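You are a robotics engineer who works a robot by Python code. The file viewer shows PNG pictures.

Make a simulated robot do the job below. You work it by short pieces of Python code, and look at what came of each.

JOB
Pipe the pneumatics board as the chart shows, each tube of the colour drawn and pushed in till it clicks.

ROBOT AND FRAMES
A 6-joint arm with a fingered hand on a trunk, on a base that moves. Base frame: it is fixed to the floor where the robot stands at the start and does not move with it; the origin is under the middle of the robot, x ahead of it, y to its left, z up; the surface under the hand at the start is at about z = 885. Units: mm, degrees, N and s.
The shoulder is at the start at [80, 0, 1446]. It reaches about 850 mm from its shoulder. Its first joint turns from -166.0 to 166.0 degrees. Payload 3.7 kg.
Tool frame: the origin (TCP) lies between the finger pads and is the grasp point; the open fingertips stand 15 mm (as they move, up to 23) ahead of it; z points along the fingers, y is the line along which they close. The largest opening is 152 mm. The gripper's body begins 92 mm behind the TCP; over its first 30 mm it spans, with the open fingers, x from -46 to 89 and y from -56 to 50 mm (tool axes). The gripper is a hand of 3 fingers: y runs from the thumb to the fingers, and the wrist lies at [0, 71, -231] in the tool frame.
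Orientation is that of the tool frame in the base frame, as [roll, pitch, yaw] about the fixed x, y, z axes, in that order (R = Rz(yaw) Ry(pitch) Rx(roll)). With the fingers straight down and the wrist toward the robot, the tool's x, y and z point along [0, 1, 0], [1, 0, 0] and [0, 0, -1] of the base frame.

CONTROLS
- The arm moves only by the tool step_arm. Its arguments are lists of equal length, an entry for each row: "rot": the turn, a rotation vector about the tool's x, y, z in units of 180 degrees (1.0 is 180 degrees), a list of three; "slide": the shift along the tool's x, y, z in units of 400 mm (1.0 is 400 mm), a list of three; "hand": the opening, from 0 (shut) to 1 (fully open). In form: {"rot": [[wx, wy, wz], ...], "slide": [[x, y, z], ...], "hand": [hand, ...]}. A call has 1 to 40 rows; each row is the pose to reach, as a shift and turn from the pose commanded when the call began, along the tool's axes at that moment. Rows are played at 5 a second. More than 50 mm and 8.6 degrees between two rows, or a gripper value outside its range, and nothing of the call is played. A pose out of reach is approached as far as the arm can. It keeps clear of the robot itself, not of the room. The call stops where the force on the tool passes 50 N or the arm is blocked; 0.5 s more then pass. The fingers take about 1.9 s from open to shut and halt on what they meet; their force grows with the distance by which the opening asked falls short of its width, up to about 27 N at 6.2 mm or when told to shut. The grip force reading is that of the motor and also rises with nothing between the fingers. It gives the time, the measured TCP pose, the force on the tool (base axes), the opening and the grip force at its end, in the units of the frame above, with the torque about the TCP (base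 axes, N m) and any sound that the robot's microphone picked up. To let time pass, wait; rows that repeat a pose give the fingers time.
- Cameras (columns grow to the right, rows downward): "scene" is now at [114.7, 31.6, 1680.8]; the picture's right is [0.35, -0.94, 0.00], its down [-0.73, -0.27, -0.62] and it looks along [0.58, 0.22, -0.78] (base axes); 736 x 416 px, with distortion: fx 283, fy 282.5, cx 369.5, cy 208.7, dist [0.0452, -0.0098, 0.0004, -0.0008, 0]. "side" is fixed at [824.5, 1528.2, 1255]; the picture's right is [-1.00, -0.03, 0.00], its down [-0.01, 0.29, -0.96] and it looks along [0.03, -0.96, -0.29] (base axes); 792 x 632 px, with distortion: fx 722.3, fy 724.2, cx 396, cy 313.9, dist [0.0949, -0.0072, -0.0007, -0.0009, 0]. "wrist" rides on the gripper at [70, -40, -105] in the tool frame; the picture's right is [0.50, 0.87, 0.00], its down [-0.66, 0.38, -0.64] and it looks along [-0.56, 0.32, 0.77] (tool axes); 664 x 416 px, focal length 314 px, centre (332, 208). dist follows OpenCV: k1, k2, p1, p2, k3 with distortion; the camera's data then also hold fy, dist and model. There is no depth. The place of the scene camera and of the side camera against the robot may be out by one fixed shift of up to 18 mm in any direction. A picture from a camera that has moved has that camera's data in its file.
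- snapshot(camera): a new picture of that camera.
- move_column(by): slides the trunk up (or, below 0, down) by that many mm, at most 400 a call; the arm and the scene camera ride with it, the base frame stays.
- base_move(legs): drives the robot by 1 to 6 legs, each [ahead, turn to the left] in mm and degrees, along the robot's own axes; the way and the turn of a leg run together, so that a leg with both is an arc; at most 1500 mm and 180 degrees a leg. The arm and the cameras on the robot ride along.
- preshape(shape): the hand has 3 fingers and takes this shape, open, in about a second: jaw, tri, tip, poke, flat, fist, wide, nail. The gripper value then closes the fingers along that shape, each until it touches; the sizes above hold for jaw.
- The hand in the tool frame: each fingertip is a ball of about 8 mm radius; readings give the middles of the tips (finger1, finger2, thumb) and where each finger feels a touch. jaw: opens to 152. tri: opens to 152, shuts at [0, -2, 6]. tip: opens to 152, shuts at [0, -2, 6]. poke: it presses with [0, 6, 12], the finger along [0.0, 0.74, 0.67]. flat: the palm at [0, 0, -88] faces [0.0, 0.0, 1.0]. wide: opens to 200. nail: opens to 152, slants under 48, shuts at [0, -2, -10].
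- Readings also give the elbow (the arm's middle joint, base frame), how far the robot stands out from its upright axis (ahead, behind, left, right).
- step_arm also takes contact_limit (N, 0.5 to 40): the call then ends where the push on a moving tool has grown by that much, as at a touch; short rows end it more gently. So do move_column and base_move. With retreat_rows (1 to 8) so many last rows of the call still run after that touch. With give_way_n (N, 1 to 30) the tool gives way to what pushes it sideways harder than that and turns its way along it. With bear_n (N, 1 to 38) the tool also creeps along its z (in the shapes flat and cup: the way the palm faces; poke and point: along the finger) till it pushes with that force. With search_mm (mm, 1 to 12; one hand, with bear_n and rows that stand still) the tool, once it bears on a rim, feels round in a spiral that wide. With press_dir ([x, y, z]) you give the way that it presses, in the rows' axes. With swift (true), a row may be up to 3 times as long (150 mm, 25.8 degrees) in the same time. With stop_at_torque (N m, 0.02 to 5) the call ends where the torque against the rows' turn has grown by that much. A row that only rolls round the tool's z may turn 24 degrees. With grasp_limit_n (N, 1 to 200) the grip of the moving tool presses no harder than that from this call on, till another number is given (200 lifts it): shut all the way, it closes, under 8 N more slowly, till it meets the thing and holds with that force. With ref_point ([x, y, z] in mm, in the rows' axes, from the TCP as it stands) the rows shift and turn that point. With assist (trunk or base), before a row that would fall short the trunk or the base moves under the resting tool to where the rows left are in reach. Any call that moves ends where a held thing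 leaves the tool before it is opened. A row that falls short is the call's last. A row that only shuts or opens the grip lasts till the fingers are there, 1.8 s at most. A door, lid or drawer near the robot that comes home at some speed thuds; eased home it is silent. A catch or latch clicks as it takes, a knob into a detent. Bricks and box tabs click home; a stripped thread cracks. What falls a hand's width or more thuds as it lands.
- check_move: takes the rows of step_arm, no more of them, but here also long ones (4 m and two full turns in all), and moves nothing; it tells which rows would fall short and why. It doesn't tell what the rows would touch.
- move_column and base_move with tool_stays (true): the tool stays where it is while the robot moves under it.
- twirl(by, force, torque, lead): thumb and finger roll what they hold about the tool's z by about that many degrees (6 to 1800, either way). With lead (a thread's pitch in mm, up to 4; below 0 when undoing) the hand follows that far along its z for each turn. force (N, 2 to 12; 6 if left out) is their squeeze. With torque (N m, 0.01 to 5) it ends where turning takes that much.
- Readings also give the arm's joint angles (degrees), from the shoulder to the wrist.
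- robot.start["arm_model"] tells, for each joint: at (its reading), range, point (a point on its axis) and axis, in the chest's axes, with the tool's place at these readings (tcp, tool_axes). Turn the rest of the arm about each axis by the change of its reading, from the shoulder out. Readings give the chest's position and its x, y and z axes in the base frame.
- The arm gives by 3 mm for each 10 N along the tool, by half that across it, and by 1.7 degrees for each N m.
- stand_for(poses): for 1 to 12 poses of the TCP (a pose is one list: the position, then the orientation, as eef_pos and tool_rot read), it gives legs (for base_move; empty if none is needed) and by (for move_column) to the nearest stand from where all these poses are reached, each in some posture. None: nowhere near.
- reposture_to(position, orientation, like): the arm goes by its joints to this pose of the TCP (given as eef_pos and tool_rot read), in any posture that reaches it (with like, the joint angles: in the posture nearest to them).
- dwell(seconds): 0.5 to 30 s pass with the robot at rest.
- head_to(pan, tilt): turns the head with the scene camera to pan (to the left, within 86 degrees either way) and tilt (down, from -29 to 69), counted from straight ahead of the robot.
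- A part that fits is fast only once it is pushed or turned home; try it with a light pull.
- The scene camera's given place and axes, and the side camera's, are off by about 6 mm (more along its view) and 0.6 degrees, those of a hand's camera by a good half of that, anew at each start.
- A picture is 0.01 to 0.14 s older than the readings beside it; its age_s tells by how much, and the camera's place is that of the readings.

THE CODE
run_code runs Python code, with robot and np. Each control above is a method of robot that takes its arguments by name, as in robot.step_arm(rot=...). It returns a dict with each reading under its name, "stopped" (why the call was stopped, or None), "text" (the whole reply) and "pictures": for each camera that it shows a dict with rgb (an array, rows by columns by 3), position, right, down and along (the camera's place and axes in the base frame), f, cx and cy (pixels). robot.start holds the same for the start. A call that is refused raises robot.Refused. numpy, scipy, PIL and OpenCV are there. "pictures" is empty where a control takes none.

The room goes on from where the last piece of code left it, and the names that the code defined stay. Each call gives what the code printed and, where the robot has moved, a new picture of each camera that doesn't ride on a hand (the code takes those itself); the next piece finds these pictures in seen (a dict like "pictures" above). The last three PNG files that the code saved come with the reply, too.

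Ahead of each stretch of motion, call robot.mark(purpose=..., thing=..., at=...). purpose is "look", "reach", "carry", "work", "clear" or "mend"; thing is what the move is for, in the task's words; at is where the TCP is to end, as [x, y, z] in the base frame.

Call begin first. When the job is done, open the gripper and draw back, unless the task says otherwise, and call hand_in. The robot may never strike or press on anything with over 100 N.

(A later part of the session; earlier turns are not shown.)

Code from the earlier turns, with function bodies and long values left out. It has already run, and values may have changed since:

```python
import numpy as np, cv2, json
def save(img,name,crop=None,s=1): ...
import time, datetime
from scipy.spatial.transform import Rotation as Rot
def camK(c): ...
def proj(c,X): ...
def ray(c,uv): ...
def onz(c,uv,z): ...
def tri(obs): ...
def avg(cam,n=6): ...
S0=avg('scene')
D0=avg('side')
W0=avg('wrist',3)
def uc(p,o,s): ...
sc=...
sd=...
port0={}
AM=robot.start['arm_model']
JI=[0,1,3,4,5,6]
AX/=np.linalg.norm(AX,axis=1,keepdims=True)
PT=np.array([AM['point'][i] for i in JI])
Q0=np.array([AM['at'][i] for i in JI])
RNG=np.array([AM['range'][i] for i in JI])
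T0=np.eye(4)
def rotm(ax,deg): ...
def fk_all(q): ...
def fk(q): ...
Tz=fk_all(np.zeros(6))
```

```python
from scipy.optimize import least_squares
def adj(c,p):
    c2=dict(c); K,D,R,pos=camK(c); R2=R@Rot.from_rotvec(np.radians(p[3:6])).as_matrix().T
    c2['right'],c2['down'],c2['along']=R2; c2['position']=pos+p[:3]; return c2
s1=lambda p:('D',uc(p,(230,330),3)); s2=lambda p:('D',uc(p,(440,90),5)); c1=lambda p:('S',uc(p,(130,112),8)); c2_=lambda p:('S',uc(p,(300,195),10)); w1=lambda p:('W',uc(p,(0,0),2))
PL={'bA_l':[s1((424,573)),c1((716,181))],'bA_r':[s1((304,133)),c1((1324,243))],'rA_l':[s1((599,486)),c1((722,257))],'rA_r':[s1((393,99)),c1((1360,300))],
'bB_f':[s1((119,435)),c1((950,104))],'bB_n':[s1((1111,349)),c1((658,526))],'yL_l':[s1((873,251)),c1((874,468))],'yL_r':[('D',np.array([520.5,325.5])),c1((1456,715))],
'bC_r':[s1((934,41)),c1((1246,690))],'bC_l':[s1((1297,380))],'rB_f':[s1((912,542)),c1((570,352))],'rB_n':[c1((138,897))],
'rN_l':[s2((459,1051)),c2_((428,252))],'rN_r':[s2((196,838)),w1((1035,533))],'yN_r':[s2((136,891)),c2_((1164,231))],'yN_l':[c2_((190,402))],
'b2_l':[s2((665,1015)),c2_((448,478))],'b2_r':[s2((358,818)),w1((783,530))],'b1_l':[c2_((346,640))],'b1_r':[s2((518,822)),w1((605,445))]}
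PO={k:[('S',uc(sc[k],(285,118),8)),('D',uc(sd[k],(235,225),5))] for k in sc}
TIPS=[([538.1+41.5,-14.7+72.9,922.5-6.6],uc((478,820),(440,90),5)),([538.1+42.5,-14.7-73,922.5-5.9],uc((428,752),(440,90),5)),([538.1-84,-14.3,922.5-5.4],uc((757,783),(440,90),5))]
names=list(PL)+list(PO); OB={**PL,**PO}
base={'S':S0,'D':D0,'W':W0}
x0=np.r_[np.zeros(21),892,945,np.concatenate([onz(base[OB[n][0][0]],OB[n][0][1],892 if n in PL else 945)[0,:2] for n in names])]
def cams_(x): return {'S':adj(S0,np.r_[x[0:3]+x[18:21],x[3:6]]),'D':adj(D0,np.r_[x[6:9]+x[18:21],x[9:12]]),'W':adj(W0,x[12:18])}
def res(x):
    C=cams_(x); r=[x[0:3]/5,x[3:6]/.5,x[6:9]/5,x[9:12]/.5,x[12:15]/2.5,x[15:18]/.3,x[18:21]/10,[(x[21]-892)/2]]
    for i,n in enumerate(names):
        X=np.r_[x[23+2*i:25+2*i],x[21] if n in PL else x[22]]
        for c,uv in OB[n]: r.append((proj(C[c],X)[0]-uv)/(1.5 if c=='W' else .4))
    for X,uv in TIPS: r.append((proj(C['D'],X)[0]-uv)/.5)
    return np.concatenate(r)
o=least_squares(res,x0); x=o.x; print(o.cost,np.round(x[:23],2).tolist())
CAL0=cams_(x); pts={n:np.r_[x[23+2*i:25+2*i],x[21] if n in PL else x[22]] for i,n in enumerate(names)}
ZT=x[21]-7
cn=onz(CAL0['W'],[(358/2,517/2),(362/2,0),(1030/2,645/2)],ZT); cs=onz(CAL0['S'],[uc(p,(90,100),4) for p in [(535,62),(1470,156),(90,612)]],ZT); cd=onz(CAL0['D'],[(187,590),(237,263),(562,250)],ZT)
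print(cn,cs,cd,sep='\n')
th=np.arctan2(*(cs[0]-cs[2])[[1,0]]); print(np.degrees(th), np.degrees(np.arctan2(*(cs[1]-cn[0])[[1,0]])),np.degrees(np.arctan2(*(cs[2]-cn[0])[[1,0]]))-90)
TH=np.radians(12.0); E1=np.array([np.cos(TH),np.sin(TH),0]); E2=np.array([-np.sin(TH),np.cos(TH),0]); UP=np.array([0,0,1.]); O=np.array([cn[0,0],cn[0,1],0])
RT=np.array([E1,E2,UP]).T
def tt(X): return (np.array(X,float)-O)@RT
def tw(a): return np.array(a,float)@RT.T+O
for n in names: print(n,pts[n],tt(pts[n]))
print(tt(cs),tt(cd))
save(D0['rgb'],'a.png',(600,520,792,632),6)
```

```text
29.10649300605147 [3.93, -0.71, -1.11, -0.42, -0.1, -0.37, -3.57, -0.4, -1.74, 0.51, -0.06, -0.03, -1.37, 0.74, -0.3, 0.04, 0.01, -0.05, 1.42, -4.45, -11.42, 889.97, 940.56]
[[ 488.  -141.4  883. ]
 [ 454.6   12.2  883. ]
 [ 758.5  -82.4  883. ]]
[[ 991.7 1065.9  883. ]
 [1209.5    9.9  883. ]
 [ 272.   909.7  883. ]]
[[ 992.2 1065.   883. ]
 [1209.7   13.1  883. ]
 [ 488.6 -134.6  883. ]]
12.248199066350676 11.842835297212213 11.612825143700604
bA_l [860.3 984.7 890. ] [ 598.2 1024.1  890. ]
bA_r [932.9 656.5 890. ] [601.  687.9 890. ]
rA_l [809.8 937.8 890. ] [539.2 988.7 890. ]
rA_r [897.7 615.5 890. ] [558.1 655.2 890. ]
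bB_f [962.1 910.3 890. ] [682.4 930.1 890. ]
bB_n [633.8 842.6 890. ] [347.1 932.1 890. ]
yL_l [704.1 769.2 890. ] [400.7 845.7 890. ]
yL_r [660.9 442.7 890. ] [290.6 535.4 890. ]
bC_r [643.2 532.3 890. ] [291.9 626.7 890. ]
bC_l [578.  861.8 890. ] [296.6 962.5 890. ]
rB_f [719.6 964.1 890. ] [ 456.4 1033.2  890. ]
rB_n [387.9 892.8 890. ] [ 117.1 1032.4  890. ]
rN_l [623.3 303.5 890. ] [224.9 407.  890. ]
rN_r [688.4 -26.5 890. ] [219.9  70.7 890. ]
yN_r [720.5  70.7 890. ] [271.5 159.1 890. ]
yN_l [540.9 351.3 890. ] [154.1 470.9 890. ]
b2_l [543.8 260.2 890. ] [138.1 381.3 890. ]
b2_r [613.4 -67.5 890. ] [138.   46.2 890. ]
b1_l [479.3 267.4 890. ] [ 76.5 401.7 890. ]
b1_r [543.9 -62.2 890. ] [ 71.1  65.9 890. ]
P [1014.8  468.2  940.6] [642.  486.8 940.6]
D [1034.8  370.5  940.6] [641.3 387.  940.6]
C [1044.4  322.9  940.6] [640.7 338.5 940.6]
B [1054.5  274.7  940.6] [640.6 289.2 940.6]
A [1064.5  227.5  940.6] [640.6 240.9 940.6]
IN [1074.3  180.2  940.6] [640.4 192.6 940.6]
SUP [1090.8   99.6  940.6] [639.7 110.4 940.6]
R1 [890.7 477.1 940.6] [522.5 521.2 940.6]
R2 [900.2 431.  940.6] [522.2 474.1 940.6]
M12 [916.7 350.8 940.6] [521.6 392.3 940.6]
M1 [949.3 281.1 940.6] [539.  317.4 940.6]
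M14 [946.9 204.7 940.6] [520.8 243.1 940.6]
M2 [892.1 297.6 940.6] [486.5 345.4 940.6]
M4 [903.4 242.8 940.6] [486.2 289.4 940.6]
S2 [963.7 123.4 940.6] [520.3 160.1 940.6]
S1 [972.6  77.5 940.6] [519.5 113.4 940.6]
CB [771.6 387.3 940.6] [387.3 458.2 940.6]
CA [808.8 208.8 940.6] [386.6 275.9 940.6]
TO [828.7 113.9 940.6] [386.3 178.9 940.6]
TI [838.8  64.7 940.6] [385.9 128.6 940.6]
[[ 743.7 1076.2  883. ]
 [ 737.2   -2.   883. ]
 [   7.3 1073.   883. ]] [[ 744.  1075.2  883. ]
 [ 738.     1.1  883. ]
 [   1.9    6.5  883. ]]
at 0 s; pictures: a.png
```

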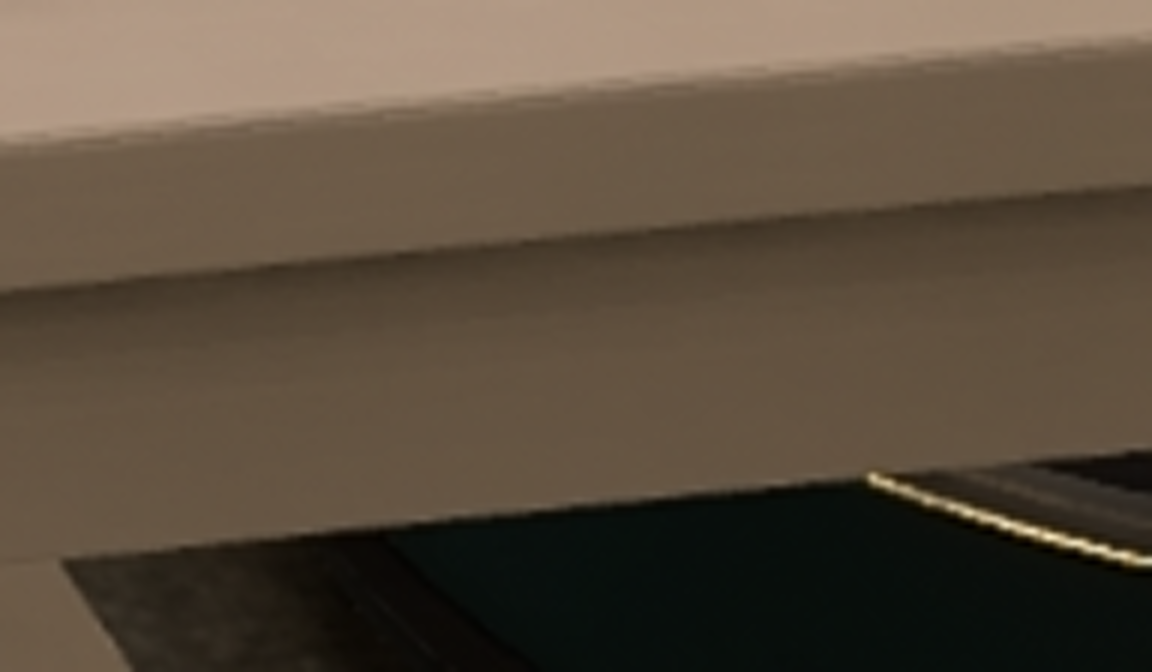

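```python
robot.mark(purpose='look',thing='the way round the table to the pneumatics board',at=[538,-15,922])
r=robot.head_to(pan=-55,tilt=62)
print(r['text'])
S1_=avg('scene',2); save(S1_['rgb'],'a.png',None,2)
```

```text
clock: 1.9
eef_pos: [538.1, -14.7, 922.4]
tool_rot: [180.0, 0.0, 90.0]
ft_force: [-0.1, 0.3, 1.1]
moment: [0.02, -0.02, -0.02]
opening: 151.9
gripper_force: 0.2
shape: jaw
fingertips: [[72.9, 41.5, 6.6], [-73.0, 42.5, 5.9], [0.4, -84.0, 5.4]]
joint angles: [1.6, 50.2, 0.0, 24.9, -1.1, -115.2, -1.7]
elbow: [365.6, -2.9, 1254.4]
trunk travel left (down, up): [-806.0, 34.0]
robot x, y, heading: [1.3, 0.1, 0.0]
stands out: [660.0, 268.0, 304.0, 304.0]
chest position: [0.3, -0.4, 1444.7]
chest axes: [[1.0, 0.0, -0.0001], [0.0, 1.0, 0.0], [0.0001, 0.0, 1.0]]
head pan, tilt: [-55.0, 62.0]
at 2 s; pictures: scene, side, a.png
```

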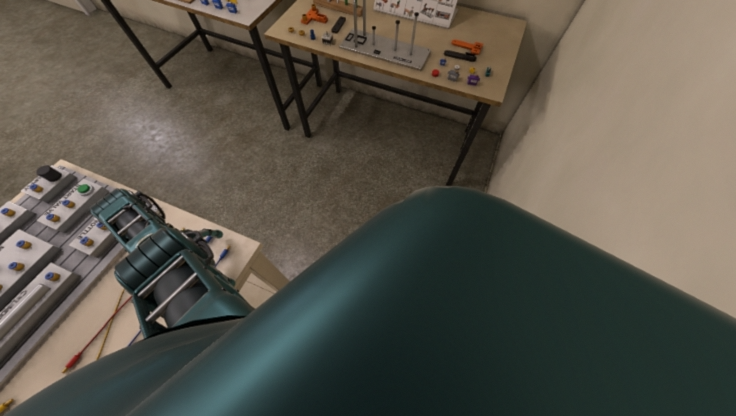

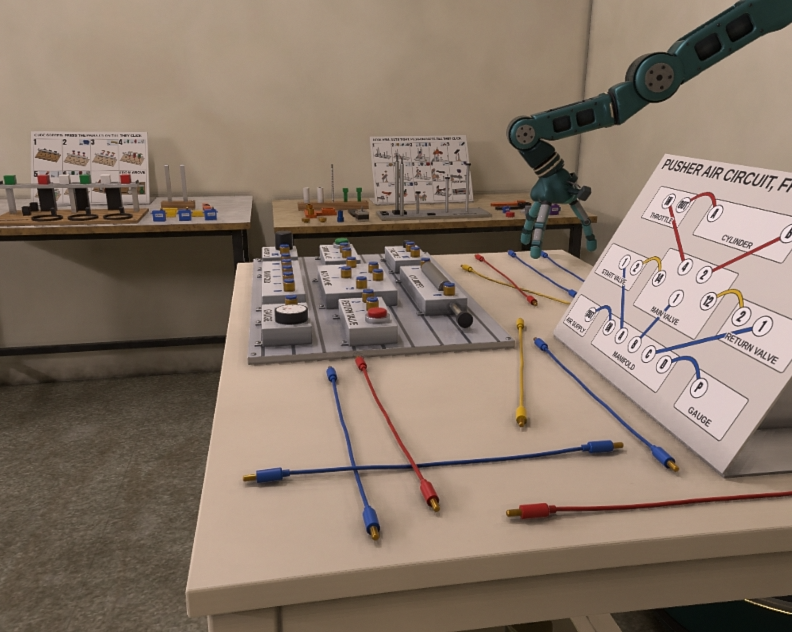

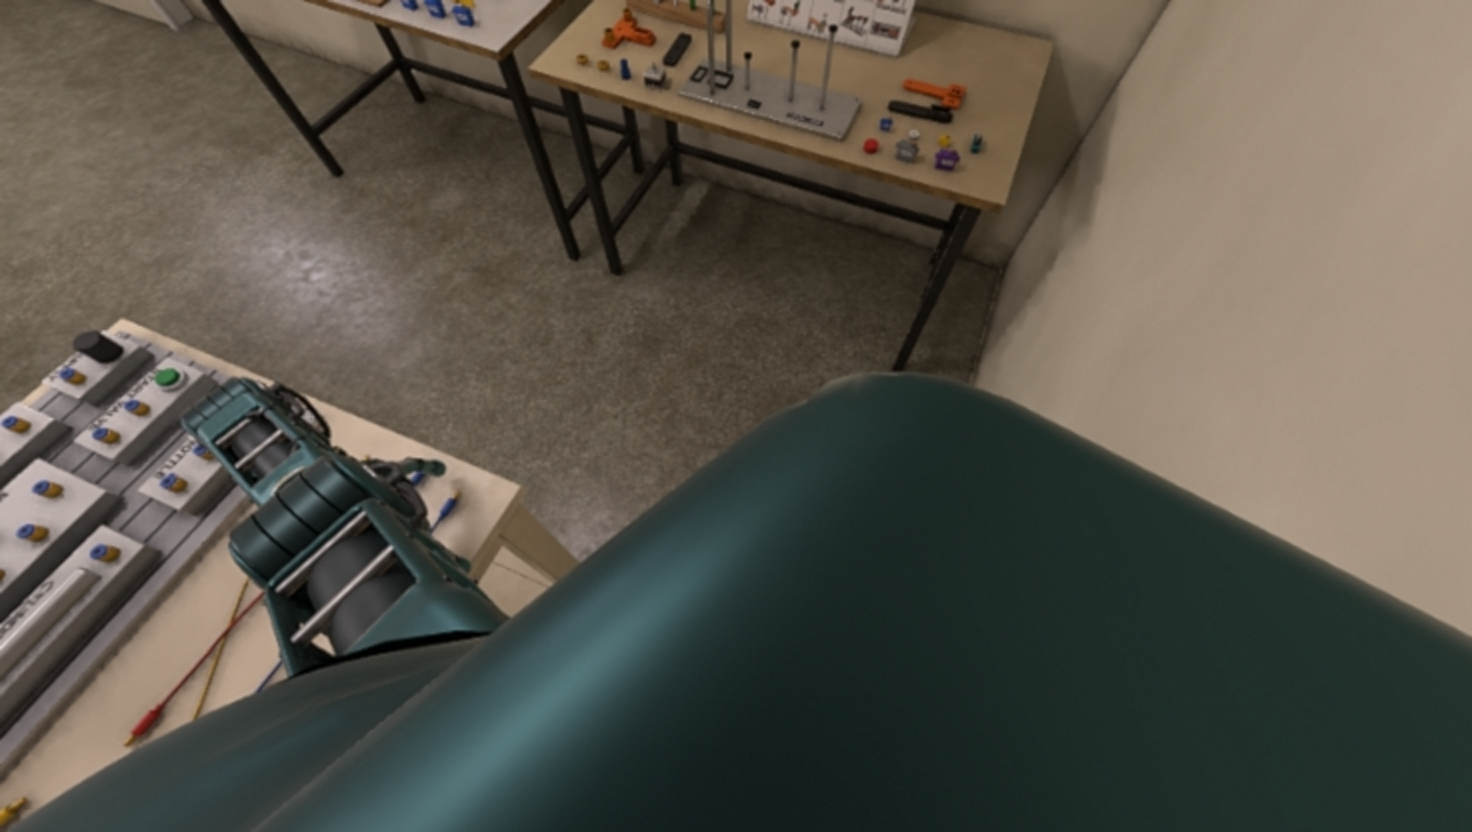

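```python
XS=x.copy()
def calS(c):
    # carry the start offsets of the scene camera to another head pose
    K,D,R0,p0=camK(S0); K,D,R,p=camK(c); M=R.T@R0
    return adj(c,np.r_[M@XS[0:3]+XS[18:21],M@XS[3:6]])
C=calS(S1_)
print(tt(onz(C,np.array([(1003,265),(975,385),(900,367),(617,272),(573,258),(338,175),(677,185)])/2,0)))
print('tbl',tt(onz(C,np.array([(122,319),(522,486)])/2,883)))
for uv_s,uv_d in [((530/2,70/2),(274,224)),((1005/2,205/2),(598,218)),((497/2,52/2),(251,224))]:
    X,e=tri([(C,uv_s),(CAL0['D'],uv_d)]); print(tt(X),e)
print('robot',tt([0,0,0]))
# base outline in the side picture
for z in (0,100,200,300): print(z,onz(CAL0['D'],[uc(p,(600,520),6) for p in [(385,535),(540,670),(870,480),(1150,563)]],z))
```

```text
[[ -739.7 -1661.5    -0. ]
 [ -754.8 -1085.5     0. ]
 [ -501.9 -1057.7     0. ]
 [  602.9 -1053.6     0. ]
 [  789.7 -1048.6     0. ]
 [ 1883.9 -1056.1     0. ]
 [  598.6 -1571.8    -0. ]]
tbl [[742.7  -2.2 883. ]
 [  4.8   0.8 883. ]]
[ 642.2 -975.4  786.7] [np.float64(4.803202026274632), np.float64(4.803202026274413)]
[-550.2 -976.8  774.6] [np.float64(5.73751723575729), np.float64(5.737517235757412)]
[ 725.3 -976.9  797.6] [np.float64(5.451809224585833), np.float64(5.451809224585537)]
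robot [-448.   239.8    0. ]
0 [[206.9 -31.1   0. ]
 [171.7  42.4   0. ]
 [ -4.6 -78.1   0. ]
 [-94.7 -36.1   0. ]]
100 [[256.4  94.1 100. ]
 [224.1 161.6 100. ]
 [ 62.   50.8 100. ]
 [-20.9  89.5 100. ]]
200 [[306.  219.2 200. ]
 [276.5 280.9 200. ]
 [128.6 179.8 200. ]
 [ 53.  215.1 200. ]]
300 [[355.6 344.4 300. ]
 [328.9 400.1 300. ]
 [195.2 308.8 300. ]
 [126.8 340.7 300. ]]
at 2 s; pictures: none, as the robot has not moved
```

```python
DN=-UP
def unit(v): v=np.array(v,float); return v/np.linalg.norm(v)
def mkT(R,p): T=np.eye(4); T[:3,:3]=R; T[:3,3]=p; return T
def poseT(r): return mkT(Rot.from_euler('xyz',r['tool_rot'],degrees=True).as_matrix(),r['eef_pos'])
def chestT(r): 
    R=np.array(r['chest axes']).T; U,_,Vt=np.linalg.svd(R); return mkT(U@Vt,r['chest position'])
def standT(e1,e2,hd,z=1444.7): p=tw([e1,e2,z]); return mkT(rotm(UP,hd+np.degrees(TH)),p)
TZ=fk(np.zeros(6)); WT=np.array([0,70.7,-230.6])
La=np.hypot(35,341.3); Lb=np.hypot(35,261.7); aa=np.arctan2(35,341.3); ab=np.arctan2(-35,261.7)
def wrap(a): return (np.array(a)+180)%360-180
def ik_all(T,Ch):
    Tc=np.linalg.inv(Ch)@T; W=Tc[:3,:3]@WT+Tc[:3,3]-[79.9,0,0]
    r=np.hypot(W[0],W[1]); d=np.hypot(r,W[2]); c=(d*d-La*La-Lb*Lb)/(2*La*Lb)
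    if abs(c)>1: return []
    q1=-np.degrees(np.arctan2(W[1],W[0])); bend=np.arccos(c); q3=bend+aa-ab
    q2=np.arctan2(r,-W[2])-np.arctan2(Lb*np.sin(bend),La+Lb*np.cos(bend))-aa
    q2,q3=np.degrees([q2,q3])
    R3=rotm([0,0,-1],q1)@rotm([0,-1,0],q2+q3); M=R3.T@Tc[:3,:3]@TZ[:3,:3].T
    # M=Rz(-q4)Ry(-q5)Rz(-q6)
    b=np.arccos(np.clip(M[2,2],-1,1)); a=np.arctan2(M[1,2],M[0,2]); g=np.arctan2(M[2,1],-M[2,0])
    a,b,g=np.degrees([a,b,g])
    return [np.array([q1,q2,q3,wrap(-a),-b,wrap(-g)]),np.array([q1,q2,q3,wrap(-a+180),b,wrap(-g+180)])]
def margin(q): 
    m=np.minimum(q-RNG[:,0],RNG[:,1]-q); m[2]=min(m[2],q[2]-20); return m.min()
print(ik_all(poseT(robot.start),chestT(robot.start)))
# pen grip: two fingers pinch the sleeve, the third lies on top.  u: stem direction, g: side to which the pinching pair lies
BANG={'F':90.,'T':210.}
def gripR(u,g,phi,opt):
    u=unit(u); g=unit(g-u*(g@u)); f=np.radians(phi)
    z=np.cos(f)*u+np.sin(f)*g; b=-np.sin(f)*u+np.cos(f)*g; s=np.cross(z,b); a=np.radians(BANG[opt])
    x=np.cos(a)*b-np.sin(a)*s; y=np.cross(z,x); return np.array([x,y,z]).T
def bvec(opt): a=np.radians(BANG[opt]); return np.array([np.cos(a),np.sin(a),0])
def hdir(deg): return np.cos(np.radians(deg))*E1+np.sin(np.radians(deg))*E2
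def gripT(P,u,g,phi,opt,loc=None):
    R=gripR(u,g,phi,opt); loc=bvec(opt)*8+[0,0,9] if loc is None else loc
    return mkT(R,P-R@loc)
def show(T,Ch):
    s=[(np.round(q).astype(int).tolist(),round(margin(q))) for q in ik_all(T,Ch) if margin(q)>-15]; return s
for z in (1444,1360):
  Ch=standT(400,-300,90,z); print('z',z)
  for n,m in [('rN_l','rN_r'),('rN_r','rN_l'),('b1_l','b1_r'),('b1_r','b1_l'),('b2_l','b2_r'),('yN_r','yN_l'),('yN_l','yN_r')]:
    for opt in 'FT': print(n,opt,show(gripT(pts[n],pts[n]-pts[m],DN,40,opt),Ch))
  for n,h in [('TO',90),('TO',135),('CA',-90),('CA',-135),('SUP',90),('IN',-90),('A',-135),('S1',45),('S2',90),('M14',-90)]:
    for opt in 'FT': print(n,h,opt,show(gripT(pts[n]+20*UP,DN,hdir(h),40,opt),Ch))
```

```text
[array([   1.5,   50.1,   25.4,   -1.1, -115.5,   -1.7]), array([  1.5,  50.1,  25.4, 178.9, 115.5, 178.3])]
z 1444
rN_l F []
rN_l T []
rN_r F []
rN_r T []
b1_l F []
b1_l T []
b1_r F []
b1_r T []
b2_l F []
b2_l T []
yN_r F []
yN_r T []
yN_l F []
yN_l T []
TO 90 F [([-3, 1, 114, 0, -115, 3], 0)]
TO 90 T [([-19, -12, 113, -59, -64, -78], 34), ([-19, -12, 113, 121, 64, 102], -9)]
TO 135 F [([11, 7, 107, 0, -114, -56], 1)]
TO 135 T [([19, -11, 111, 38, -42, 176], -4), ([19, -11, 111, -142, 42, -4], 13)]
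CA -90 F []
CA -90 T []
CA -135 F []
CA -135 T []
SUP 90 F [([47, 7, 107, 0, -114, -47], 1)]
SUP 90 T [([51, -12, 112, 23, -36, -167], 5), ([51, -12, 112, -157, 36, 13], 7)]
IN -90 F []
IN -90 T []
A -135 F []
A -135 T []
S1 45 F [([10, -4, 120, 0, -116, 35], -1)]
S1 45 T [([-13, -8, 109, -69, -99, -61], 16)]
S2 90 F [([24, 2, 113, 0, -115, -24], 0)]
S2 90 T [([17, -16, 116, -31, -38, -109], 31), ([17, -16, 116, 149, 38, 71], 15)]
M14 -90 F []
M14 -90 T []
z 1360
rN_l F [([-24, 27, 53, -110, -26, -68], 33), ([-24, 27, 53, 70, 26, 112], 29)]
rN_l T [([-14, 34, 59, 30, -62, 52], 39), ([-14, 34, 59, -150, 62, -128], -7)]
rN_r F []
rN_r T [([-28, 40, 48, -22, -125, -113], -10)]
b1_l F []
b1_l T [([-30, 52, 22, 27, -38, 59], 2), ([-30, 52, 22, -153, 38, -121], 2)]
b1_r F []
b1_r T []
b2_l F [([-35, 33, 44, -109, -37, -67], 24), ([-35, 33, 44, 71, 37, 113], 18)]
b2_l T [([-24, 35, 57, 25, -57, 62], 37), ([-24, 35, 57, -155, 57, -118], -2)]
yN_r F []
yN_r T []
yN_l F []
yN_l T []
TO 90 F []
TO 90 T [([-19, -9, 129, -53, -75, -94], 18)]
TO 135 F []
TO 135 T [([19, -7, 127, 29, -58, -170], 2), ([19, -7, 127, -151, 58, 10], -3)]
CA -90 F []
CA -90 T []
CA -135 F [([6, 60, 31, 0, -90, -141], 11)]
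CA -135 T []
SUP 90 F []
SUP 90 T [([51, -9, 128, 16, -54, -158], 14), ([51, -9, 128, -164, 54, 22], 0)]
IN -90 F [([25, 58, 33, 0, -92, 155], 13)]
IN -90 T []
A -135 F []
A -135 T []
S1 45 F []
S1 45 T [([-13, -5, 125, -72, -105, -79], 10)]
S2 90 F []
S2 90 T [([17, -13, 132, -23, -55, -122], 15), ([17, -13, 132, 157, 55, 58], 0)]
M14 -90 F []
M14 -90 T []
at 2 s; pictures: none, as the robot has not moved
```

```python
CS,CD=CAL0['S'],CAL0['D']
a_=lambda p:uc(p,(285,118),8); b_=lambda p:uc(p,(235,225),5)
for ps,pd in [((289,147),(383,505)),((356,512),(1160,366)),((386,410),(953,377)),((183,293),(811,503)),((540,372),(809,323)),((58,578),(1398,577)),((350,100),(282,420)),((243,238),(711,425)),((1296,345),(533,72)),((1298,157),(247,38)),((1232,555),(858,82)),((208,473),(1150,475))]:
    X,e=tri([(CS,a_(ps)),(CD,b_(pd))]); print(tt(X),np.round(e,1))
BL={'G':[(310,75),(522,85),(508,165),(289,147)],'Man':[(622,97),(1080,137),(1073,218),(602,176)],'Sup':[(1146,148),(1345,165),(1345,243),(1141,235)],'Ret':[(215,205),(503,228),(483,320),(183,293)],'Main':[(580,217),(972,254),(957,415),(540,372)],'St':[(1040,287),(1348,312),(1352,412),(1030,382)],'Cyl':[(386,410),(872,460),(860,568),(356,512)],'Thr':[(982,473),(1268,503),(1265,610),(972,582)]}
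for k,v in BL.items():
    Q=tt(onz(CS,[a_(p) for p in v],921)); print(k,Q[:,:2].round().tolist())
print('plate',tt(onz(CD,[b_(p) for p in [(65,660),(1398,577),(92,172),(962,137)]],891)))
g_=lambda p:uc(p,(90,100),4)
print('chart foot',tt(onz(CD,[(554,335),(724,476)],883)),tt(onz(CS,[g_(p) for p in [(823,432),(752,624),(233,560)]],884)))
X,e=tri([(CS,g_((670,353))),(CD,(665,153.5))]); print('chart top',tt(X),e, tt(onz(CS,[g_((22,285))],X[2])))
```

```text
[618.  576.9 920.9] [0.1 0.1]
[363.4 481.8 921.9] [0.3 0.3]
[431.2 483.  921.8] [0.2 0.2]
[498.1 599.9 921.3] [0.5 0.5]
[465.8 415.6 923.4] [0.2 0.2]
[328.5 615.3 894. ] [0.1 0.1]
[643.2 547.7 937.4] [1.6 1.6]
[523.  573.8 938.3] [0.1 0.1]
[519.4  61.1 939.8] [0.4 0.4]
[637.4  61.7 958.4] [0.7 0.7]
[384.6  90.3 935.3] [1.2 1.2]
[387.8 559.  910.9] [0.3 0.3]
G [[680.0, 581.0], [690.0, 466.0], [621.0, 461.0], [618.0, 577.0]]
Man [[688.0, 411.0], [690.0, 166.0], [622.0, 167.0], [620.0, 411.0]]
Sup [[685.0, 131.0], [686.0, 28.0], [622.0, 30.0], [614.0, 132.0]]
Ret [[566.0, 602.0], [571.0, 454.0], [501.0, 450.0], [498.0, 600.0]]
Main [[585.0, 417.0], [587.0, 216.0], [469.0, 216.0], [469.0, 416.0]]
St [[566.0, 181.0], [570.0, 31.0], [498.0, 31.0], [497.0, 183.0]]
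Cyl [[432.0, 483.0], [433.0, 253.0], [364.0, 252.0], [365.0, 482.0]]
Thr [[432.0, 202.0], [432.0, 71.0], [366.0, 74.0], [363.0, 202.0]]
plate [[707.4 605.7 891. ]
 [325.5 607.1 891. ]
 [704.    3.8 891. ]
 [320.5   2.4 891. ]]
chart foot [[250.8 574.3 883. ]
 [251.7 995.4 883. ]] [[256.9 581.8 884. ]
 [ 64.8 577.9 884. ]
 [ 64.1 997.4 884. ]]
chart top [ 106.5  577.9 1148.2] [np.float64(0.701319062631502), np.float64(0.7013190626316304)] [[ 102.1  990.7 1148.2]]
at 2 s; pictures: none, as the robot has not moved
```

```python
BOX=[(0,740,0,1075,800,883),(325,707,8,612,883,893),(619,690,463,579,883,922),(620,690,166,411,883,922),(619,688,29,132,883,922),(498,570,451,601,883,922),(467,587,216,417,883,922),(497,569,31,182,883,922),(363,433,252,483,883,922),(363,433,72,202,883,922),(375,399,296,438,883,936),(376,399,483,562,900,922)]
CYL=[(637,62,17,961),(520,61,17,941),(523,574,17,941),(643,548,23,939),(385,90,9,938)]
PORT={k:pts[k].copy() for k in sc}
PLUGGED={}
def sdf(P,skip=(),table=True):
    A=tt(P); ds=[]
    for b in (BOX if table else BOX[1:]):
        lo=np.array(b[0::2]);hi=np.array(b[1::2]); q=np.maximum(lo-A,A-hi); ds.append(np.linalg.norm(np.maximum(q,0),axis=1)+np.minimum(q.max(1),0))
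    cy=list(CYL)
    for k,p in PORT.items():
        if k in skip: continue
        a=tt(p); cy.append((a[0],a[1],9,941))
        if k in PLUGGED: cy.append((a[0],a[1],7,980))
    for c in cy:
        q=np.c_[np.hypot(A[:,0]-c[0],A[:,1]-c[1])-c[2],A[:,2]-c[3]]; ds.append(np.linalg.norm(np.maximum(q,0),axis=1)+np.minimum(q.max(1),0))
    n=unit([265,0,150]); q=np.c_[(A-[256,0,883])@n,575-A[:,1],A[:,1]-998,A[:,2]-1150,60-A[:,0]]; ds.append(np.linalg.norm(np.maximum(q,0),axis=1)+np.minimum(q.max(1),0))
    return np.min(ds,0)
FANG=np.radians([30,150,-90]); FL=np.array([0,-0.6428,0.766])
def hand_sph(r=18):
    S=[]
    for a in FANG:
        d=np.array([np.cos(a),np.sin(a),0])
        for rr,z,R in [(r+2,-15,9),(r+9,-35,10),(r+16,-55,11),(40,-75,11),(41,-90,11)]: S.append(np.r_[d*rr+[0,0,z],R])
    for a in np.radians(np.arange(0,360,30)):
        S.append([34*np.cos(a),34*np.sin(a),-108,17]); S.append([26*np.cos(a),26*np.sin(a),-130,20])
    S.append([73,-42,-110,20]); S.append([55,-35,-125,18])
    for t in (30,60,90): S.append(np.r_[WT+FL*t,37])
    S.append(np.r_[WT,46]); return np.array(S)
HS=hand_sph()
def clear(T,q=None,Ch=None,skip=()):
    P=HS[:,:3]@T[:3,:3].T+T[:3,3]; R=HS[:,3]
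    if q is not None:
        Ts=fk_all(q); el=(Ch@Ts[1]@np.r_[PT[2],1])[:3]; w=T[:3,:3]@WT+T[:3,3]
        P=np.r_[P,[el+(w-el)*t for t in (0,.25,.5,.75)]]; R=np.r_[R,[65,55,45,42]]
    d=sdf(P,skip)-R; return d.min()
def best(T,Ch,qprev=None):
    s=[q for q in ik_all(T,Ch) if abs(q[3])<=164]
    if not s: return None,-99
    q=max(s,key=margin); return q,margin(q)
ZS=np.arange(1200,1476,25)
def zrange(T,e1,e2,hd,m=8,skip=()):
    out=[]
    for z in ZS:
        Ch=standT(e1,e2,hd,z); q,mm=best(T,Ch)
        if mm>=m and clear(T,q,Ch,skip)>5: out.append(int(z))
    return (out[0],out[-1]) if out else None
for e1 in (250,330,400):
    print('stand',e1)
    for n,m in [('rN_l','rN_r'),('rN_r','rN_l'),('yN_r','yN_l'),('yN_l','yN_r'),('b2_l','b2_r'),('b1_l','b1_r')]:
        print(' ',n,[(opt,zrange(gripT(pts[n],pts[n]-pts[m],DN,42,opt),e1,-295,90)) for opt in 'FT'])
    for ua in (-180,-150,-120):
        print('  free',ua,[(opt,zrange(gripT(tw([180,130,890]),hdir(ua),DN,42,opt),e1,-295,90)) for opt in 'FT'])
    for n in ('TO','CA'):
        for opt in 'FT': print(' ',n,opt,[(h,zrange(gripT(pts[n]+20*UP,DN,hdir(h),42,opt),e1,-295,90,skip=(n,))) for h in (90,135,180,-135,-90,-45,0)])
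```

```text
stand 250
  rN_l [('F', (1300, 1400)), ('T', (1200, 1450))]
  rN_r [('F', None), ('T', (1475, 1475))]
  yN_r [('F', None), ('T', (1350, 1400))]
  yN_l [('F', (1225, 1350)), ('T', (1200, 1275))]
  b2_l [('F', (1250, 1450)), ('T', (1225, 1475))]
  b1_l [('F', (1225, 1400)), ('T', (1200, 1425))]
  free -180 [('F', None), ('T', None)]
  free -150 [('F', None), ('T', None)]
  free -120 [('F', None), ('T', None)]
  TO F [(90, (1475, 1475)), (135, (1475, 1475)), (180, (1425, 1475)), (-135, (1375, 1475)), (-90, None), (-45, (1425, 1475)), (0, (1475, 1475))]
  TO T [(90, (1300, 1475)), (135, (1400, 1475)), (180, (1275, 1475)), (-135, None), (-90, None), (-45, None), (0, None)]
  CA F [(90, (1450, 1475)), (135, (1425, 1475)), (180, (1350, 1400)), (-135, None), (-90, None), (-45, (1300, 1350)), (0, (1400, 1475))]
  CA T [(90, (1225, 1475)), (135, (1400, 1475)), (180, (1200, 1350)), (-135, None), (-90, None), (-45, None), (0, None)]
stand 330
  rN_l [('F', (1250, 1425)), ('T', (1225, 1450))]
  rN_r [('F', None), ('T', (1450, 1450))]
  yN_r [('F', None), ('T', (1375, 1375))]
  yN_l [('F', (1225, 1350)), ('T', (1200, 1250))]
  b2_l [('F', (1225, 1425)), ('T', (1225, 1450))]
  b1_l [('F', (1225, 1375)), ('T', (1200, 1400))]
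  free -180 [('F', (1250, 1475)), ('T', None)]
  free -150 [('F', None), ('T', None)]
  free -120 [('F', None), ('T', None)]
  TO F [(90, (1475, 1475)), (135, (1475, 1475)), (180, (1450, 1475)), (-135, (1400, 1475)), (-90, None), (-45, (1425, 1475)), (0, (1475, 1475))]
  TO T [(90, (1325, 1475)), (135, (1425, 1475)), (180, (1275, 1475)), (-135, None), (-90, None), (-45, None), (0, None)]
  CA F [(90, (1450, 1475)), (135, (1450, 1475)), (180, (1375, 1475)), (-135, (1275, 1300)), (-90, None), (-45, (1300, 1350)), (0, (1400, 1475))]
  CA T [(90, (1225, 1475)), (135, (1225, 1475)), (180, (1225, 1450)), (-135, None), (-90, None), (-45, None), (0, None)]
stand 400
  rN_l [('F', (1250, 1400)), ('T', (1225, 1425))]
  rN_r [('F', None), ('T', None)]
  yN_r [('F', None), ('T', None)]
  yN_l [('F', (1275, 1300)), ('T', (1200, 1225))]
  b2_l [('F', (1225, 1375)), ('T', (1200, 1425))]
  b1_l [('F', (1200, 1300)), ('T', (1200, 1350))]
  free -180 [('F', (1250, 1475)), ('T', None)]
  free -150 [('F', None), ('T', None)]
  free -120 [('F', None), ('T', None)]
  TO F [(90, (1475, 1475)), (135, (1475, 1475)), (180, (1475, 1475)), (-135, (1425, 1475)), (-90, None), (-45, (1425, 1475)), (0, (1450, 1475))]
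  TO T [(90, (1300, 1475)), (135, (1300, 1475)), (180, (1300, 1475)), (-135, None), (-90, None), (-45, None), (0, None)]
  CA F [(90, (1475, 1475)), (135, (1450, 1475)), (180, (1400, 1475)), (-135, (1300, 1350)), (-90, None), (-45, (1300, 1325)), (0, (1400, 1475))]
  CA T [(90, (1225, 1475)), (135, (1225, 1475)), (180, (1275, 1475)), (-135, None), (-90, None), (-45, None), (0, None)]
at 2 s; pictures: none, as the robot has not moved
```

```python
for e2 in (210,):
    print('stand near',e2)
    for n,m in [('rN_l','rN_r'),('rN_r','rN_l'),('yN_r','yN_l'),('yN_l','yN_r'),('b2_l','b2_r'),('b2_r','b2_l'),('b1_l','b1_r'),('b1_r','b1_l')]:
        print(' ',n,[(opt,zrange(gripT(pts[n],pts[n]-pts[m],DN,42,opt),-295,e2,-12)) for opt in 'FT'])
    for n in ('TO','CA','TI','M4','S2','M14'):
        for opt in 'FT': print(' ',n,opt,[(h,zrange(gripT(pts[n]+20*UP,DN,hdir(h),42,opt),-295,e2,-12,skip=(n,))) for h in (120,90,60,30,0,-30,-60,-90,-120)])
```

```text
stand near 210
  rN_l [('F', (1250, 1400)), ('T', None)]
  rN_r [('F', (1250, 1400)), ('T', (1250, 1475))]
  yN_r [('F', (1225, 1400)), ('T', (1250, 1475))]
  yN_l [('F', (1250, 1375)), ('T', None)]
  b2_l [('F', (1225, 1475)), ('T', None)]
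  b2_r [('F', (1225, 1475)), ('T', (1225, 1475))]
  b1_l [('F', (1200, 1475)), ('T', None)]
  b1_r [('F', (1200, 1475)), ('T', (1275, 1475))]
  TO F [(120, None), (90, None), (60, (1325, 1400)), (30, (1375, 1475)), (0, (1400, 1475)), (-30, (1375, 1475)), (-60, (1325, 1400)), (-90, None), (-120, None)]
  TO T [(120, None), (90, (1200, 1250)), (60, (1375, 1475)), (30, (1250, 1475)), (0, (1250, 1475)), (-30, (1200, 1450)), (-60, None), (-90, None), (-120, None)]
  CA F [(120, None), (90, None), (60, (1325, 1425)), (30, (1375, 1475)), (0, (1400, 1475)), (-30, (1350, 1475)), (-60, (1275, 1350)), (-90, None), (-120, None)]
  CA T [(120, None), (90, (1200, 1325)), (60, (1375, 1475)), (30, (1250, 1475)), (0, (1225, 1475)), (-30, (1200, 1400)), (-60, None), (-90, None), (-120, None)]
  TI F [(120, None), (90, None), (60, (1300, 1375)), (30, (1375, 1475)), (0, (1400, 1475)), (-30, (1375, 1475)), (-60, (1325, 1425)), (-90, None), (-120, None)]
  TI T [(120, None), (90, None), (60, (1325, 1450)), (30, (1225, 1475)), (0, (1250, 1475)), (-30, (1200, 1475)), (-60, None), (-90, None), (-120, None)]
  M4 F [(120, None), (90, None), (60, None), (30, None), (0, (1200, 1250)), (-30, None), (-60, None), (-90, None), (-120, None)]
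  M4 T [(120, None), (90, None), (60, (1250, 1325)), (30, (1200, 1425)), (0, (1200, 1375)), (-30, None), (-60, None), (-90, None), (-120, None)]
  S2 F [(120, None), (90, None), (60, None), (30, None), (0, None), (-30, None), (-60, None), (-90, None), (-120, None)]
  S2 T [(120, None), (90, None), (60, None), (30, (1200, 1350)), (0, (1200, 1350)), (-30, None), (-60, None), (-90, None), (-120, None)]
  M14 F [(120, None), (90, None), (60, None), (30, None), (0, None), (-30, None), (-60, None), (-90, None), (-120, None)]
  M14 T [(120, None), (90, None), (60, (1200, 1200)), (30, (1200, 1375)), (0, (1200, 1325)), (-30, None), (-60, None), (-90, None), (-120, None)]
at 2 s; pictures: none, as the robot has not moved
```

```python
from scipy.ndimage import gaussian_filter1d
ST={'r':r,'hand':1.0}; LOG=[]
def cur(): return poseT(ST['r'])
def curq(): return np.array(ST['r']['joint angles'])[JI]
def curCh(): return chestT(ST['r'])
def upd(r,quiet=False):
    ST['r']=r; LOG.append({k:v for k,v in r.items() if k!='pictures'})
    if not quiet:
        print('t',r['clock'],'stop:',r['stopped'],'| tbl',tt(r['eef_pos']),'F',(np.array(r['ft_force'])@RT),'open',r['opening'],'grip',r['gripper_force'],'q',np.round(curq()).astype(int),'zc',r['chest position'][2])
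        known=('clock','eef_pos','tool_rot','ft_force','moment','opening','gripper_force','shape','joint angles','elbow','trunk travel','robot x','stands out','chest','head pan')
        for l in r['text'].split('\n'):
            if not l.startswith(known): print('   ',l)
    return r
def ikn(T,Ch,qp):
    s=ik_all(T,Ch)
    if not s: return None
    return min(s,key=lambda q:np.abs(q-qp).max()+(1000 if margin(q)<-3 else 0))
def dist(A,B): return np.linalg.norm(A[:3,3]-B[:3,3]),np.degrees(Rot.from_matrix(A[:3,:3].T@B[:3,:3]).magnitude())
def lerpT(A,B,t): return mkT(A[:3,:3]@Rot.from_rotvec(t*Rot.from_matrix(A[:3,:3].T@B[:3,:3]).as_rotvec()).as_matrix(),A[:3,3]*(1-t)+B[:3,3]*t)
def shift(T,d): T=T.copy(); T[:3,3]+=np.array(d,float); return T
def plan(wps,v=32,w=6.5,blend=1.2,T0_=None,Ch=None,q0=None,skip=(),verbose=True,ease=1.5):
    """wps: list of T or (T,mode,v); mode 'L' straight, 'J' by joints. returns rows (poses)"""
    A=cur() if T0_ is None else T0_; Ch=curCh() if Ch is None else Ch; qa=ikn(A,Ch,curq() if q0 is None else q0)
    D=[A]; Sv=[0.]
    for wp in wps:
        B,mode,vv=(wp,'L',v) if isinstance(wp,np.ndarray) else (tuple(wp)+(v,))[:3]
        n=30
        if mode=='J':
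            qb=ikn(B,Ch,qa); assert qb is not None,'unreachable'
            Ea=np.linalg.inv(Ch@fk(qa))@A; Eb=np.linalg.inv(Ch@fk(qb))@B
            seg=[Ch@fk(qa+(qb-qa)*t)@lerpT(Ea,Eb,t) for t in np.linspace(0,1,n+1)[1:]]
        else: seg=[lerpT(A,B,t) for t in np.linspace(0,1,n+1)[1:]]
        for T in seg:
            d,a=dist(D[-1],T); q=ikn(T,Ch,qa); dq=0 if q is None else np.abs(q-qa).max()
            Sv.append(Sv[-1]+max(d/vv,a/w,min(dq,30)/11,1e-6)); D.append(T)
            if q is not None: qa=q
        A=B
    Sv=np.array(Sv); tot=Sv[-1]; dt=.1; ts=np.arange(0,tot+dt,dt)
    def at(s):
        s=min(max(s,0),tot); i=min(np.searchsorted(Sv,s,'right')-1,len(Sv)-2); return lerpT(D[i],D[i+1],(s-Sv[i])/(Sv[i+1]-Sv[i]))
    Ts=[at(s) for s in ts]; Pm=np.array([np.r_[T[:3,3],T[:3,:3].ravel()] for T in Ts])
    sg=min(blend,max(tot/4,.3))/dt*.6; pad=int(2*sg)+1
    Pm=np.r_[np.repeat(Pm[:1],pad,0),Pm,np.repeat(Pm[-1:],pad,0)]; Pm=gaussian_filter1d(Pm,sg,axis=0,mode='nearest',truncate=2.)
    n=max(1,int(np.ceil((len(Pm)-1)*dt-.7))); rows=[]
    for i in np.linspace(0,len(Pm)-1,n+1)[1:]:
        p=Pm[int(round(i))]; U,_,Vt=np.linalg.svd(p[3:].reshape(3,3)); rows.append(mkT(U@Vt,p[:3]))
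    rows[-1]=A
    if verbose: report(rows,Ch,q0,skip,T0_)
    return rows
def report(rows,Ch=None,q0=None,skip=(),T0_=None):
    Ch=curCh() if Ch is None else Ch; q=curq() if q0 is None else q0; ms=[];cs=[];dq=[];st=[];Tp=cur() if T0_ is None else T0_
    for T in rows:
        q2=ikn(T,Ch,q); st.append(dist(Tp,T)); Tp=T
        if q2 is None: ms.append(-99); cs.append(clear(T,skip=skip)); continue
        dq.append(np.abs(q2-q).max()); q=q2; ms.append(margin(q)); cs.append(clear(T,q,Ch,skip))
    print('rows',len(rows),'min margin %.0f@%d'%(min(ms),np.argmin(ms)),'min clear %.0f@%d'%(min(cs),np.argmin(cs)),'max dq %.0f'%max(dq+[0]),'max step',np.max(st,0),'end q',np.round(q).astype(int))
    return min(ms),min(cs)
def torows(rows,hand,ref=None):
    ref=cur() if ref is None else ref; Ri=ref[:3,:3].T
    hs=[hand]*len(rows) if np.isscalar(hand) else list(hand)
    return dict(rot=[(Rot.from_matrix(Ri@T[:3,:3]).as_rotvec()/np.pi).tolist() for T in rows],slide=[(Ri@(T[:3,3]-ref[:3,3])/400).tolist() for T in rows],hand=[float(h) for h in hs])
def run(rows,hand=None,quiet=False,**kw):
    hand=ST['hand'] if hand is None else hand
    hs=[hand]*len(rows) if np.isscalar(hand) else list(hand)
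    nc=int(np.ceil(len(rows)/40)); k=int(np.ceil(len(rows)/nc))
    for i in range(0,len(rows),k):
        r=upd(robot.step_arm(**torows(rows[i:i+k],hs[i:i+k]),**kw),quiet); ST['hand']=hs[i:i+k][-1]
        if r['stopped']: break
    return r
WP=[]
def wshot(n=1,name=None,s=2):
    c=avg('wrist',n); c['T']=cur(); c['tips']=np.array(ST['r']['fingertips']); WP.append(c)
    if name: save(c['rgb'],name,None,s)
    print('wrist picture',len(WP)-1); return c
W0['T']=poseT(robot.start); W0['tips']=np.array(robot.start['fingertips']); WP.append(W0)
def mark(purpose,thing,T): robot.mark(purpose=purpose,thing=thing,at=[round(float(a),1) for a in (T[:3,3] if np.ndim(T)==2 else T)])
u=unit(pts['rN_r']-pts['rN_l']); G=gripT(pts['rN_r']-u*4,u,DN,40,'F')
PRE=shift(G,-G[:3,2]*50+UP*15)
A1=shift(PRE,[-155,0,55])
rows=plan([shift(cur(),[0,0,40]),(A1,'J')])
print(tt(A1[:3,3]),[tt(T[:3,3]).round().tolist() for T in rows])
print(robot.check_move(**torows(rows,0.2))['text'])
```

```text
rows 22 min margin -13@3 min clear 47@0 max dq 8 max step [17.   7.1] end q [ -30   33   48  -87 -109  -80]
[  68.9  147.  1004. ] [[75.0, 114.0, 924.0], [75.0, 114.0, 933.0], [75.0, 114.0, 950.0], [75.0, 115.0, 956.0], [75.0, 117.0, 952.0], [74.0, 119.0, 947.0], [74.0, 121.0, 943.0], [73.0, 123.0, 941.0], [72.0, 124.0, 940.0], [71.0, 125.0, 940.0], [70.0, 126.0, 941.0], [70.0, 127.0, 943.0], [69.0, 128.0, 946.0], [69.0, 130.0, 950.0], [68.0, 131.0, 955.0], [68.0, 133.0, 961.0], [68.0, 135.0, 970.0], [68.0, 138.0, 978.0], [68.0, 141.0, 988.0], [69.0, 145.0, 998.0], [69.0, 147.0, 1003.0], [69.0, 147.0, 1004.0]]
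would fall short: row 2, 3, 4, 5, 6, 7, 8, 9, 10, 11, 12, 13, 14, 15 (row 2: joint 5 at its end (1 is at the shoulder); short by 9.0 mm and 0.0 degrees; another posture of the arm reaches the last pose; with assist the robot looks for a place from which the rows are in reach)
fingertips at the last pose, as now bent (base frame): [[449.0, 24.0, 968.0], [592.0, 53.0, 968.0], [536.0, -41.0, 1065.0]]
at 2 s; pictures: scene, side
```

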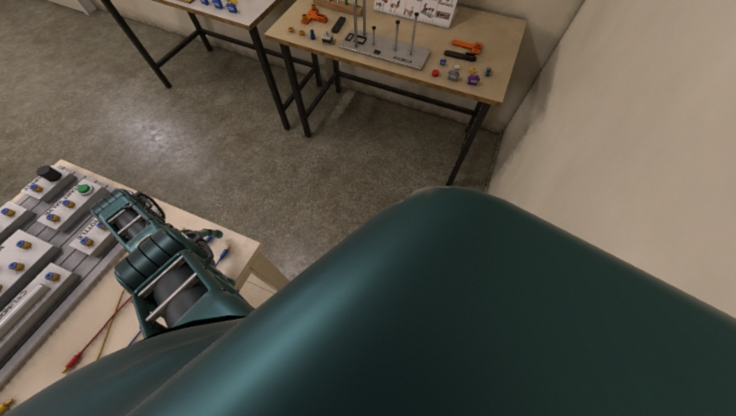

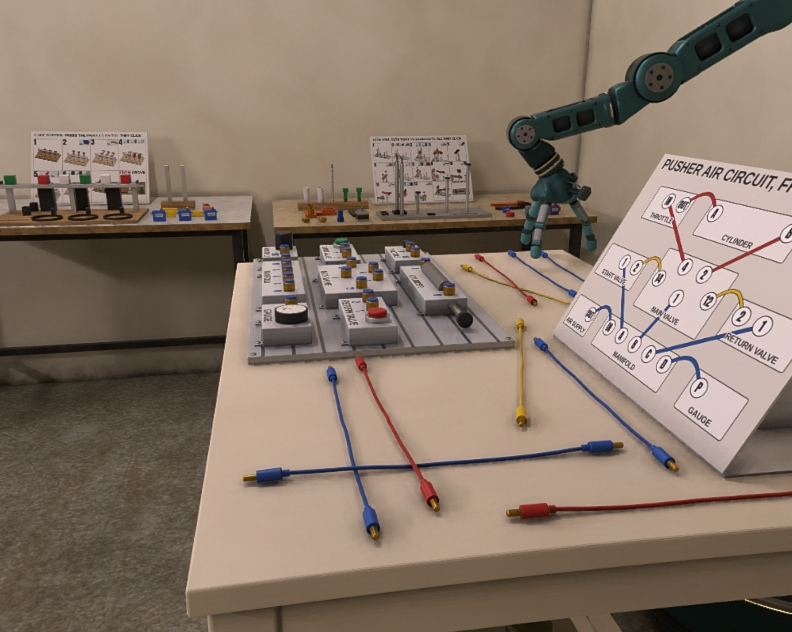

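```python
def via(A,B,t,d,Ch=None,q0=None):
    Ch=curCh() if Ch is None else Ch; qa=ikn(A,Ch,curq() if q0 is None else q0); qb=ikn(B,Ch,qa)
    return shift(Ch@fk(qa+(qb-qa)*t),d)
def tipz(r): return 6+8*(1-((r-46)/38)**2)
def tips_at(T,h):
    r=8+76*h; return np.array([[r*np.cos(a),r*np.sin(a),tipz(r)] for a in FANG])@T[:3,:3].T+T[:3,3]
V=via(cur(),A1,.45,[0,0,45])
rows=plan([(V,'J'),(A1,'J')])
hs=np.interp(np.arange(len(rows)),[0,11],[.93,.2])
print([round(tips_at(T,h)[:,2].min()-8) for T,h in zip(rows,hs)])
ck=robot.check_move(**torows(rows,hs))['text']; print(ck)
if 'fall short' not in ck or 'no row' in ck.lower():
    mark('reach','red tube, first plug',G)
    run(rows,hs); wshot(2,'a.png')
```

```text
rows 20 min margin -7@8 min clear 45@0 max dq 6 max step [9.  7.1] end q [ -30   33   48  -87 -109  -80]
[906, 904, 903, 902, 903, 906, 911, 917, 926, 931, 934, 938, 941, 945, 951, 957, 965, 974, 979, 980]
would fall short: row 4, 5, 6, 7, 8, 9, 10, 11, 12, 13, 14, 15, 16 (row 4: joint 5 at its end (1 is at the shoulder); short by 2.0 mm and 3.0 degrees; another posture of the arm reaches the last pose; with assist the robot looks for a place from which the rows are in reach)
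fingertips at the last pose, as now bent (base frame): [[449.0, 24.0, 968.0], [592.0, 53.0, 968.0], [536.0, -41.0, 1065.0]]
at 2 s; pictures: scene, side
```

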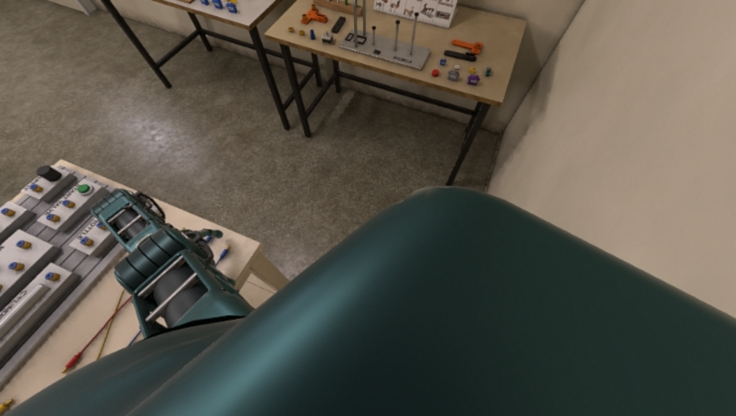

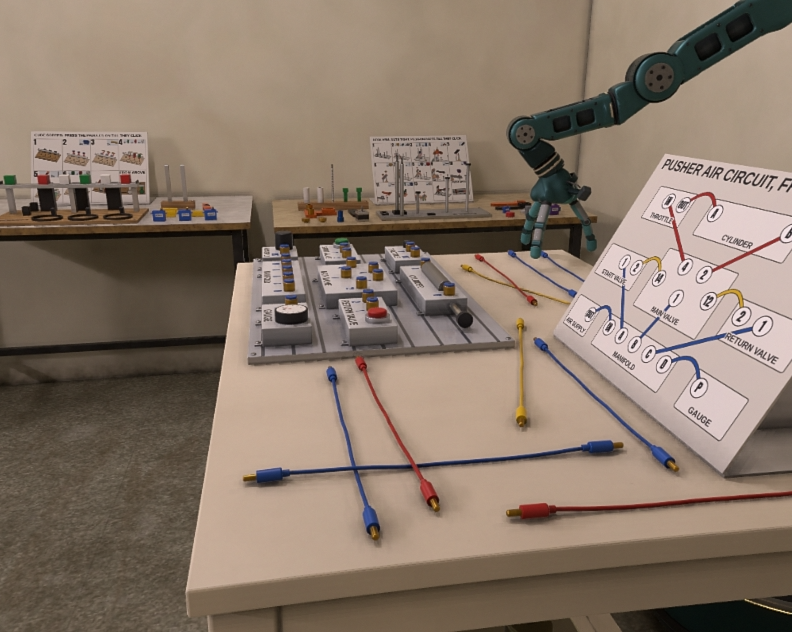

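```python
def via(A,B,t,d,Ch=None,q0=None):
    Ch=curCh() if Ch is None else Ch; qa=ikn(A,Ch,curq() if q0 is None else q0); qb=ikn(B,Ch,qa); q=qa+(qb-qa)*t
    p=(Ch@fk(q))[:3,3]+np.array(d,float)
    o=least_squares(lambda a:np.r_[(Ch@fk(np.r_[a,q[3:]]))[:3,3]-p,(a-q[:3])*.5],q[:3],bounds=([-160,-60,20],[160,120,143]))
    return Ch@fk(np.r_[o.x,q[3:]])
V=via(cur(),A1,.45,[0,0,40])
rows=plan([(V,'J'),(A1,'J')])
hs=np.interp(np.arange(len(rows)),[0,11],[.93,.2])
print([round(tips_at(T,h)[:,2].min()-8) for T,h in zip(rows,hs)])
ck=robot.check_move(**torows(rows,hs))['text']; print(ck)
if 'would fall short' not in ck:
    mark('reach','red tube, first plug',G)
    run(rows,hs); wshot(2,'a.png')
```

```text
rows 20 min margin -0@0 min clear 45@1 max dq 6 max step [13.6  7.1] end q [ -30   33   48  -87 -109  -80]
[906, 904, 901, 899, 899, 901, 904, 909, 915, 919, 922, 925, 929, 933, 940, 948, 959, 972, 979, 980]
every row is in reach
fingertips at the last pose, as now bent (base frame): [[449.0, 24.0, 968.0], [592.0, 53.0, 968.0], [536.0, -41.0, 1065.0]]
t 6.2 stop: None | tbl [  69.6  146.1 1004.3] F [-0.4 -0.3  0.7] open 30.6 grip 0.0 q [ -30   33   48  -87 -109  -80] zc 1444.6
    fingertips: [[20.5, 11.3, 6.5], [-20.4, 11.7, 5.5], [0.4, -23.0, 6.3]]
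    joints allow a turn about the tool's z of: [10.0, -80.0]
wrist picture 1
at 6 s; pictures: scene, side, a.png
```

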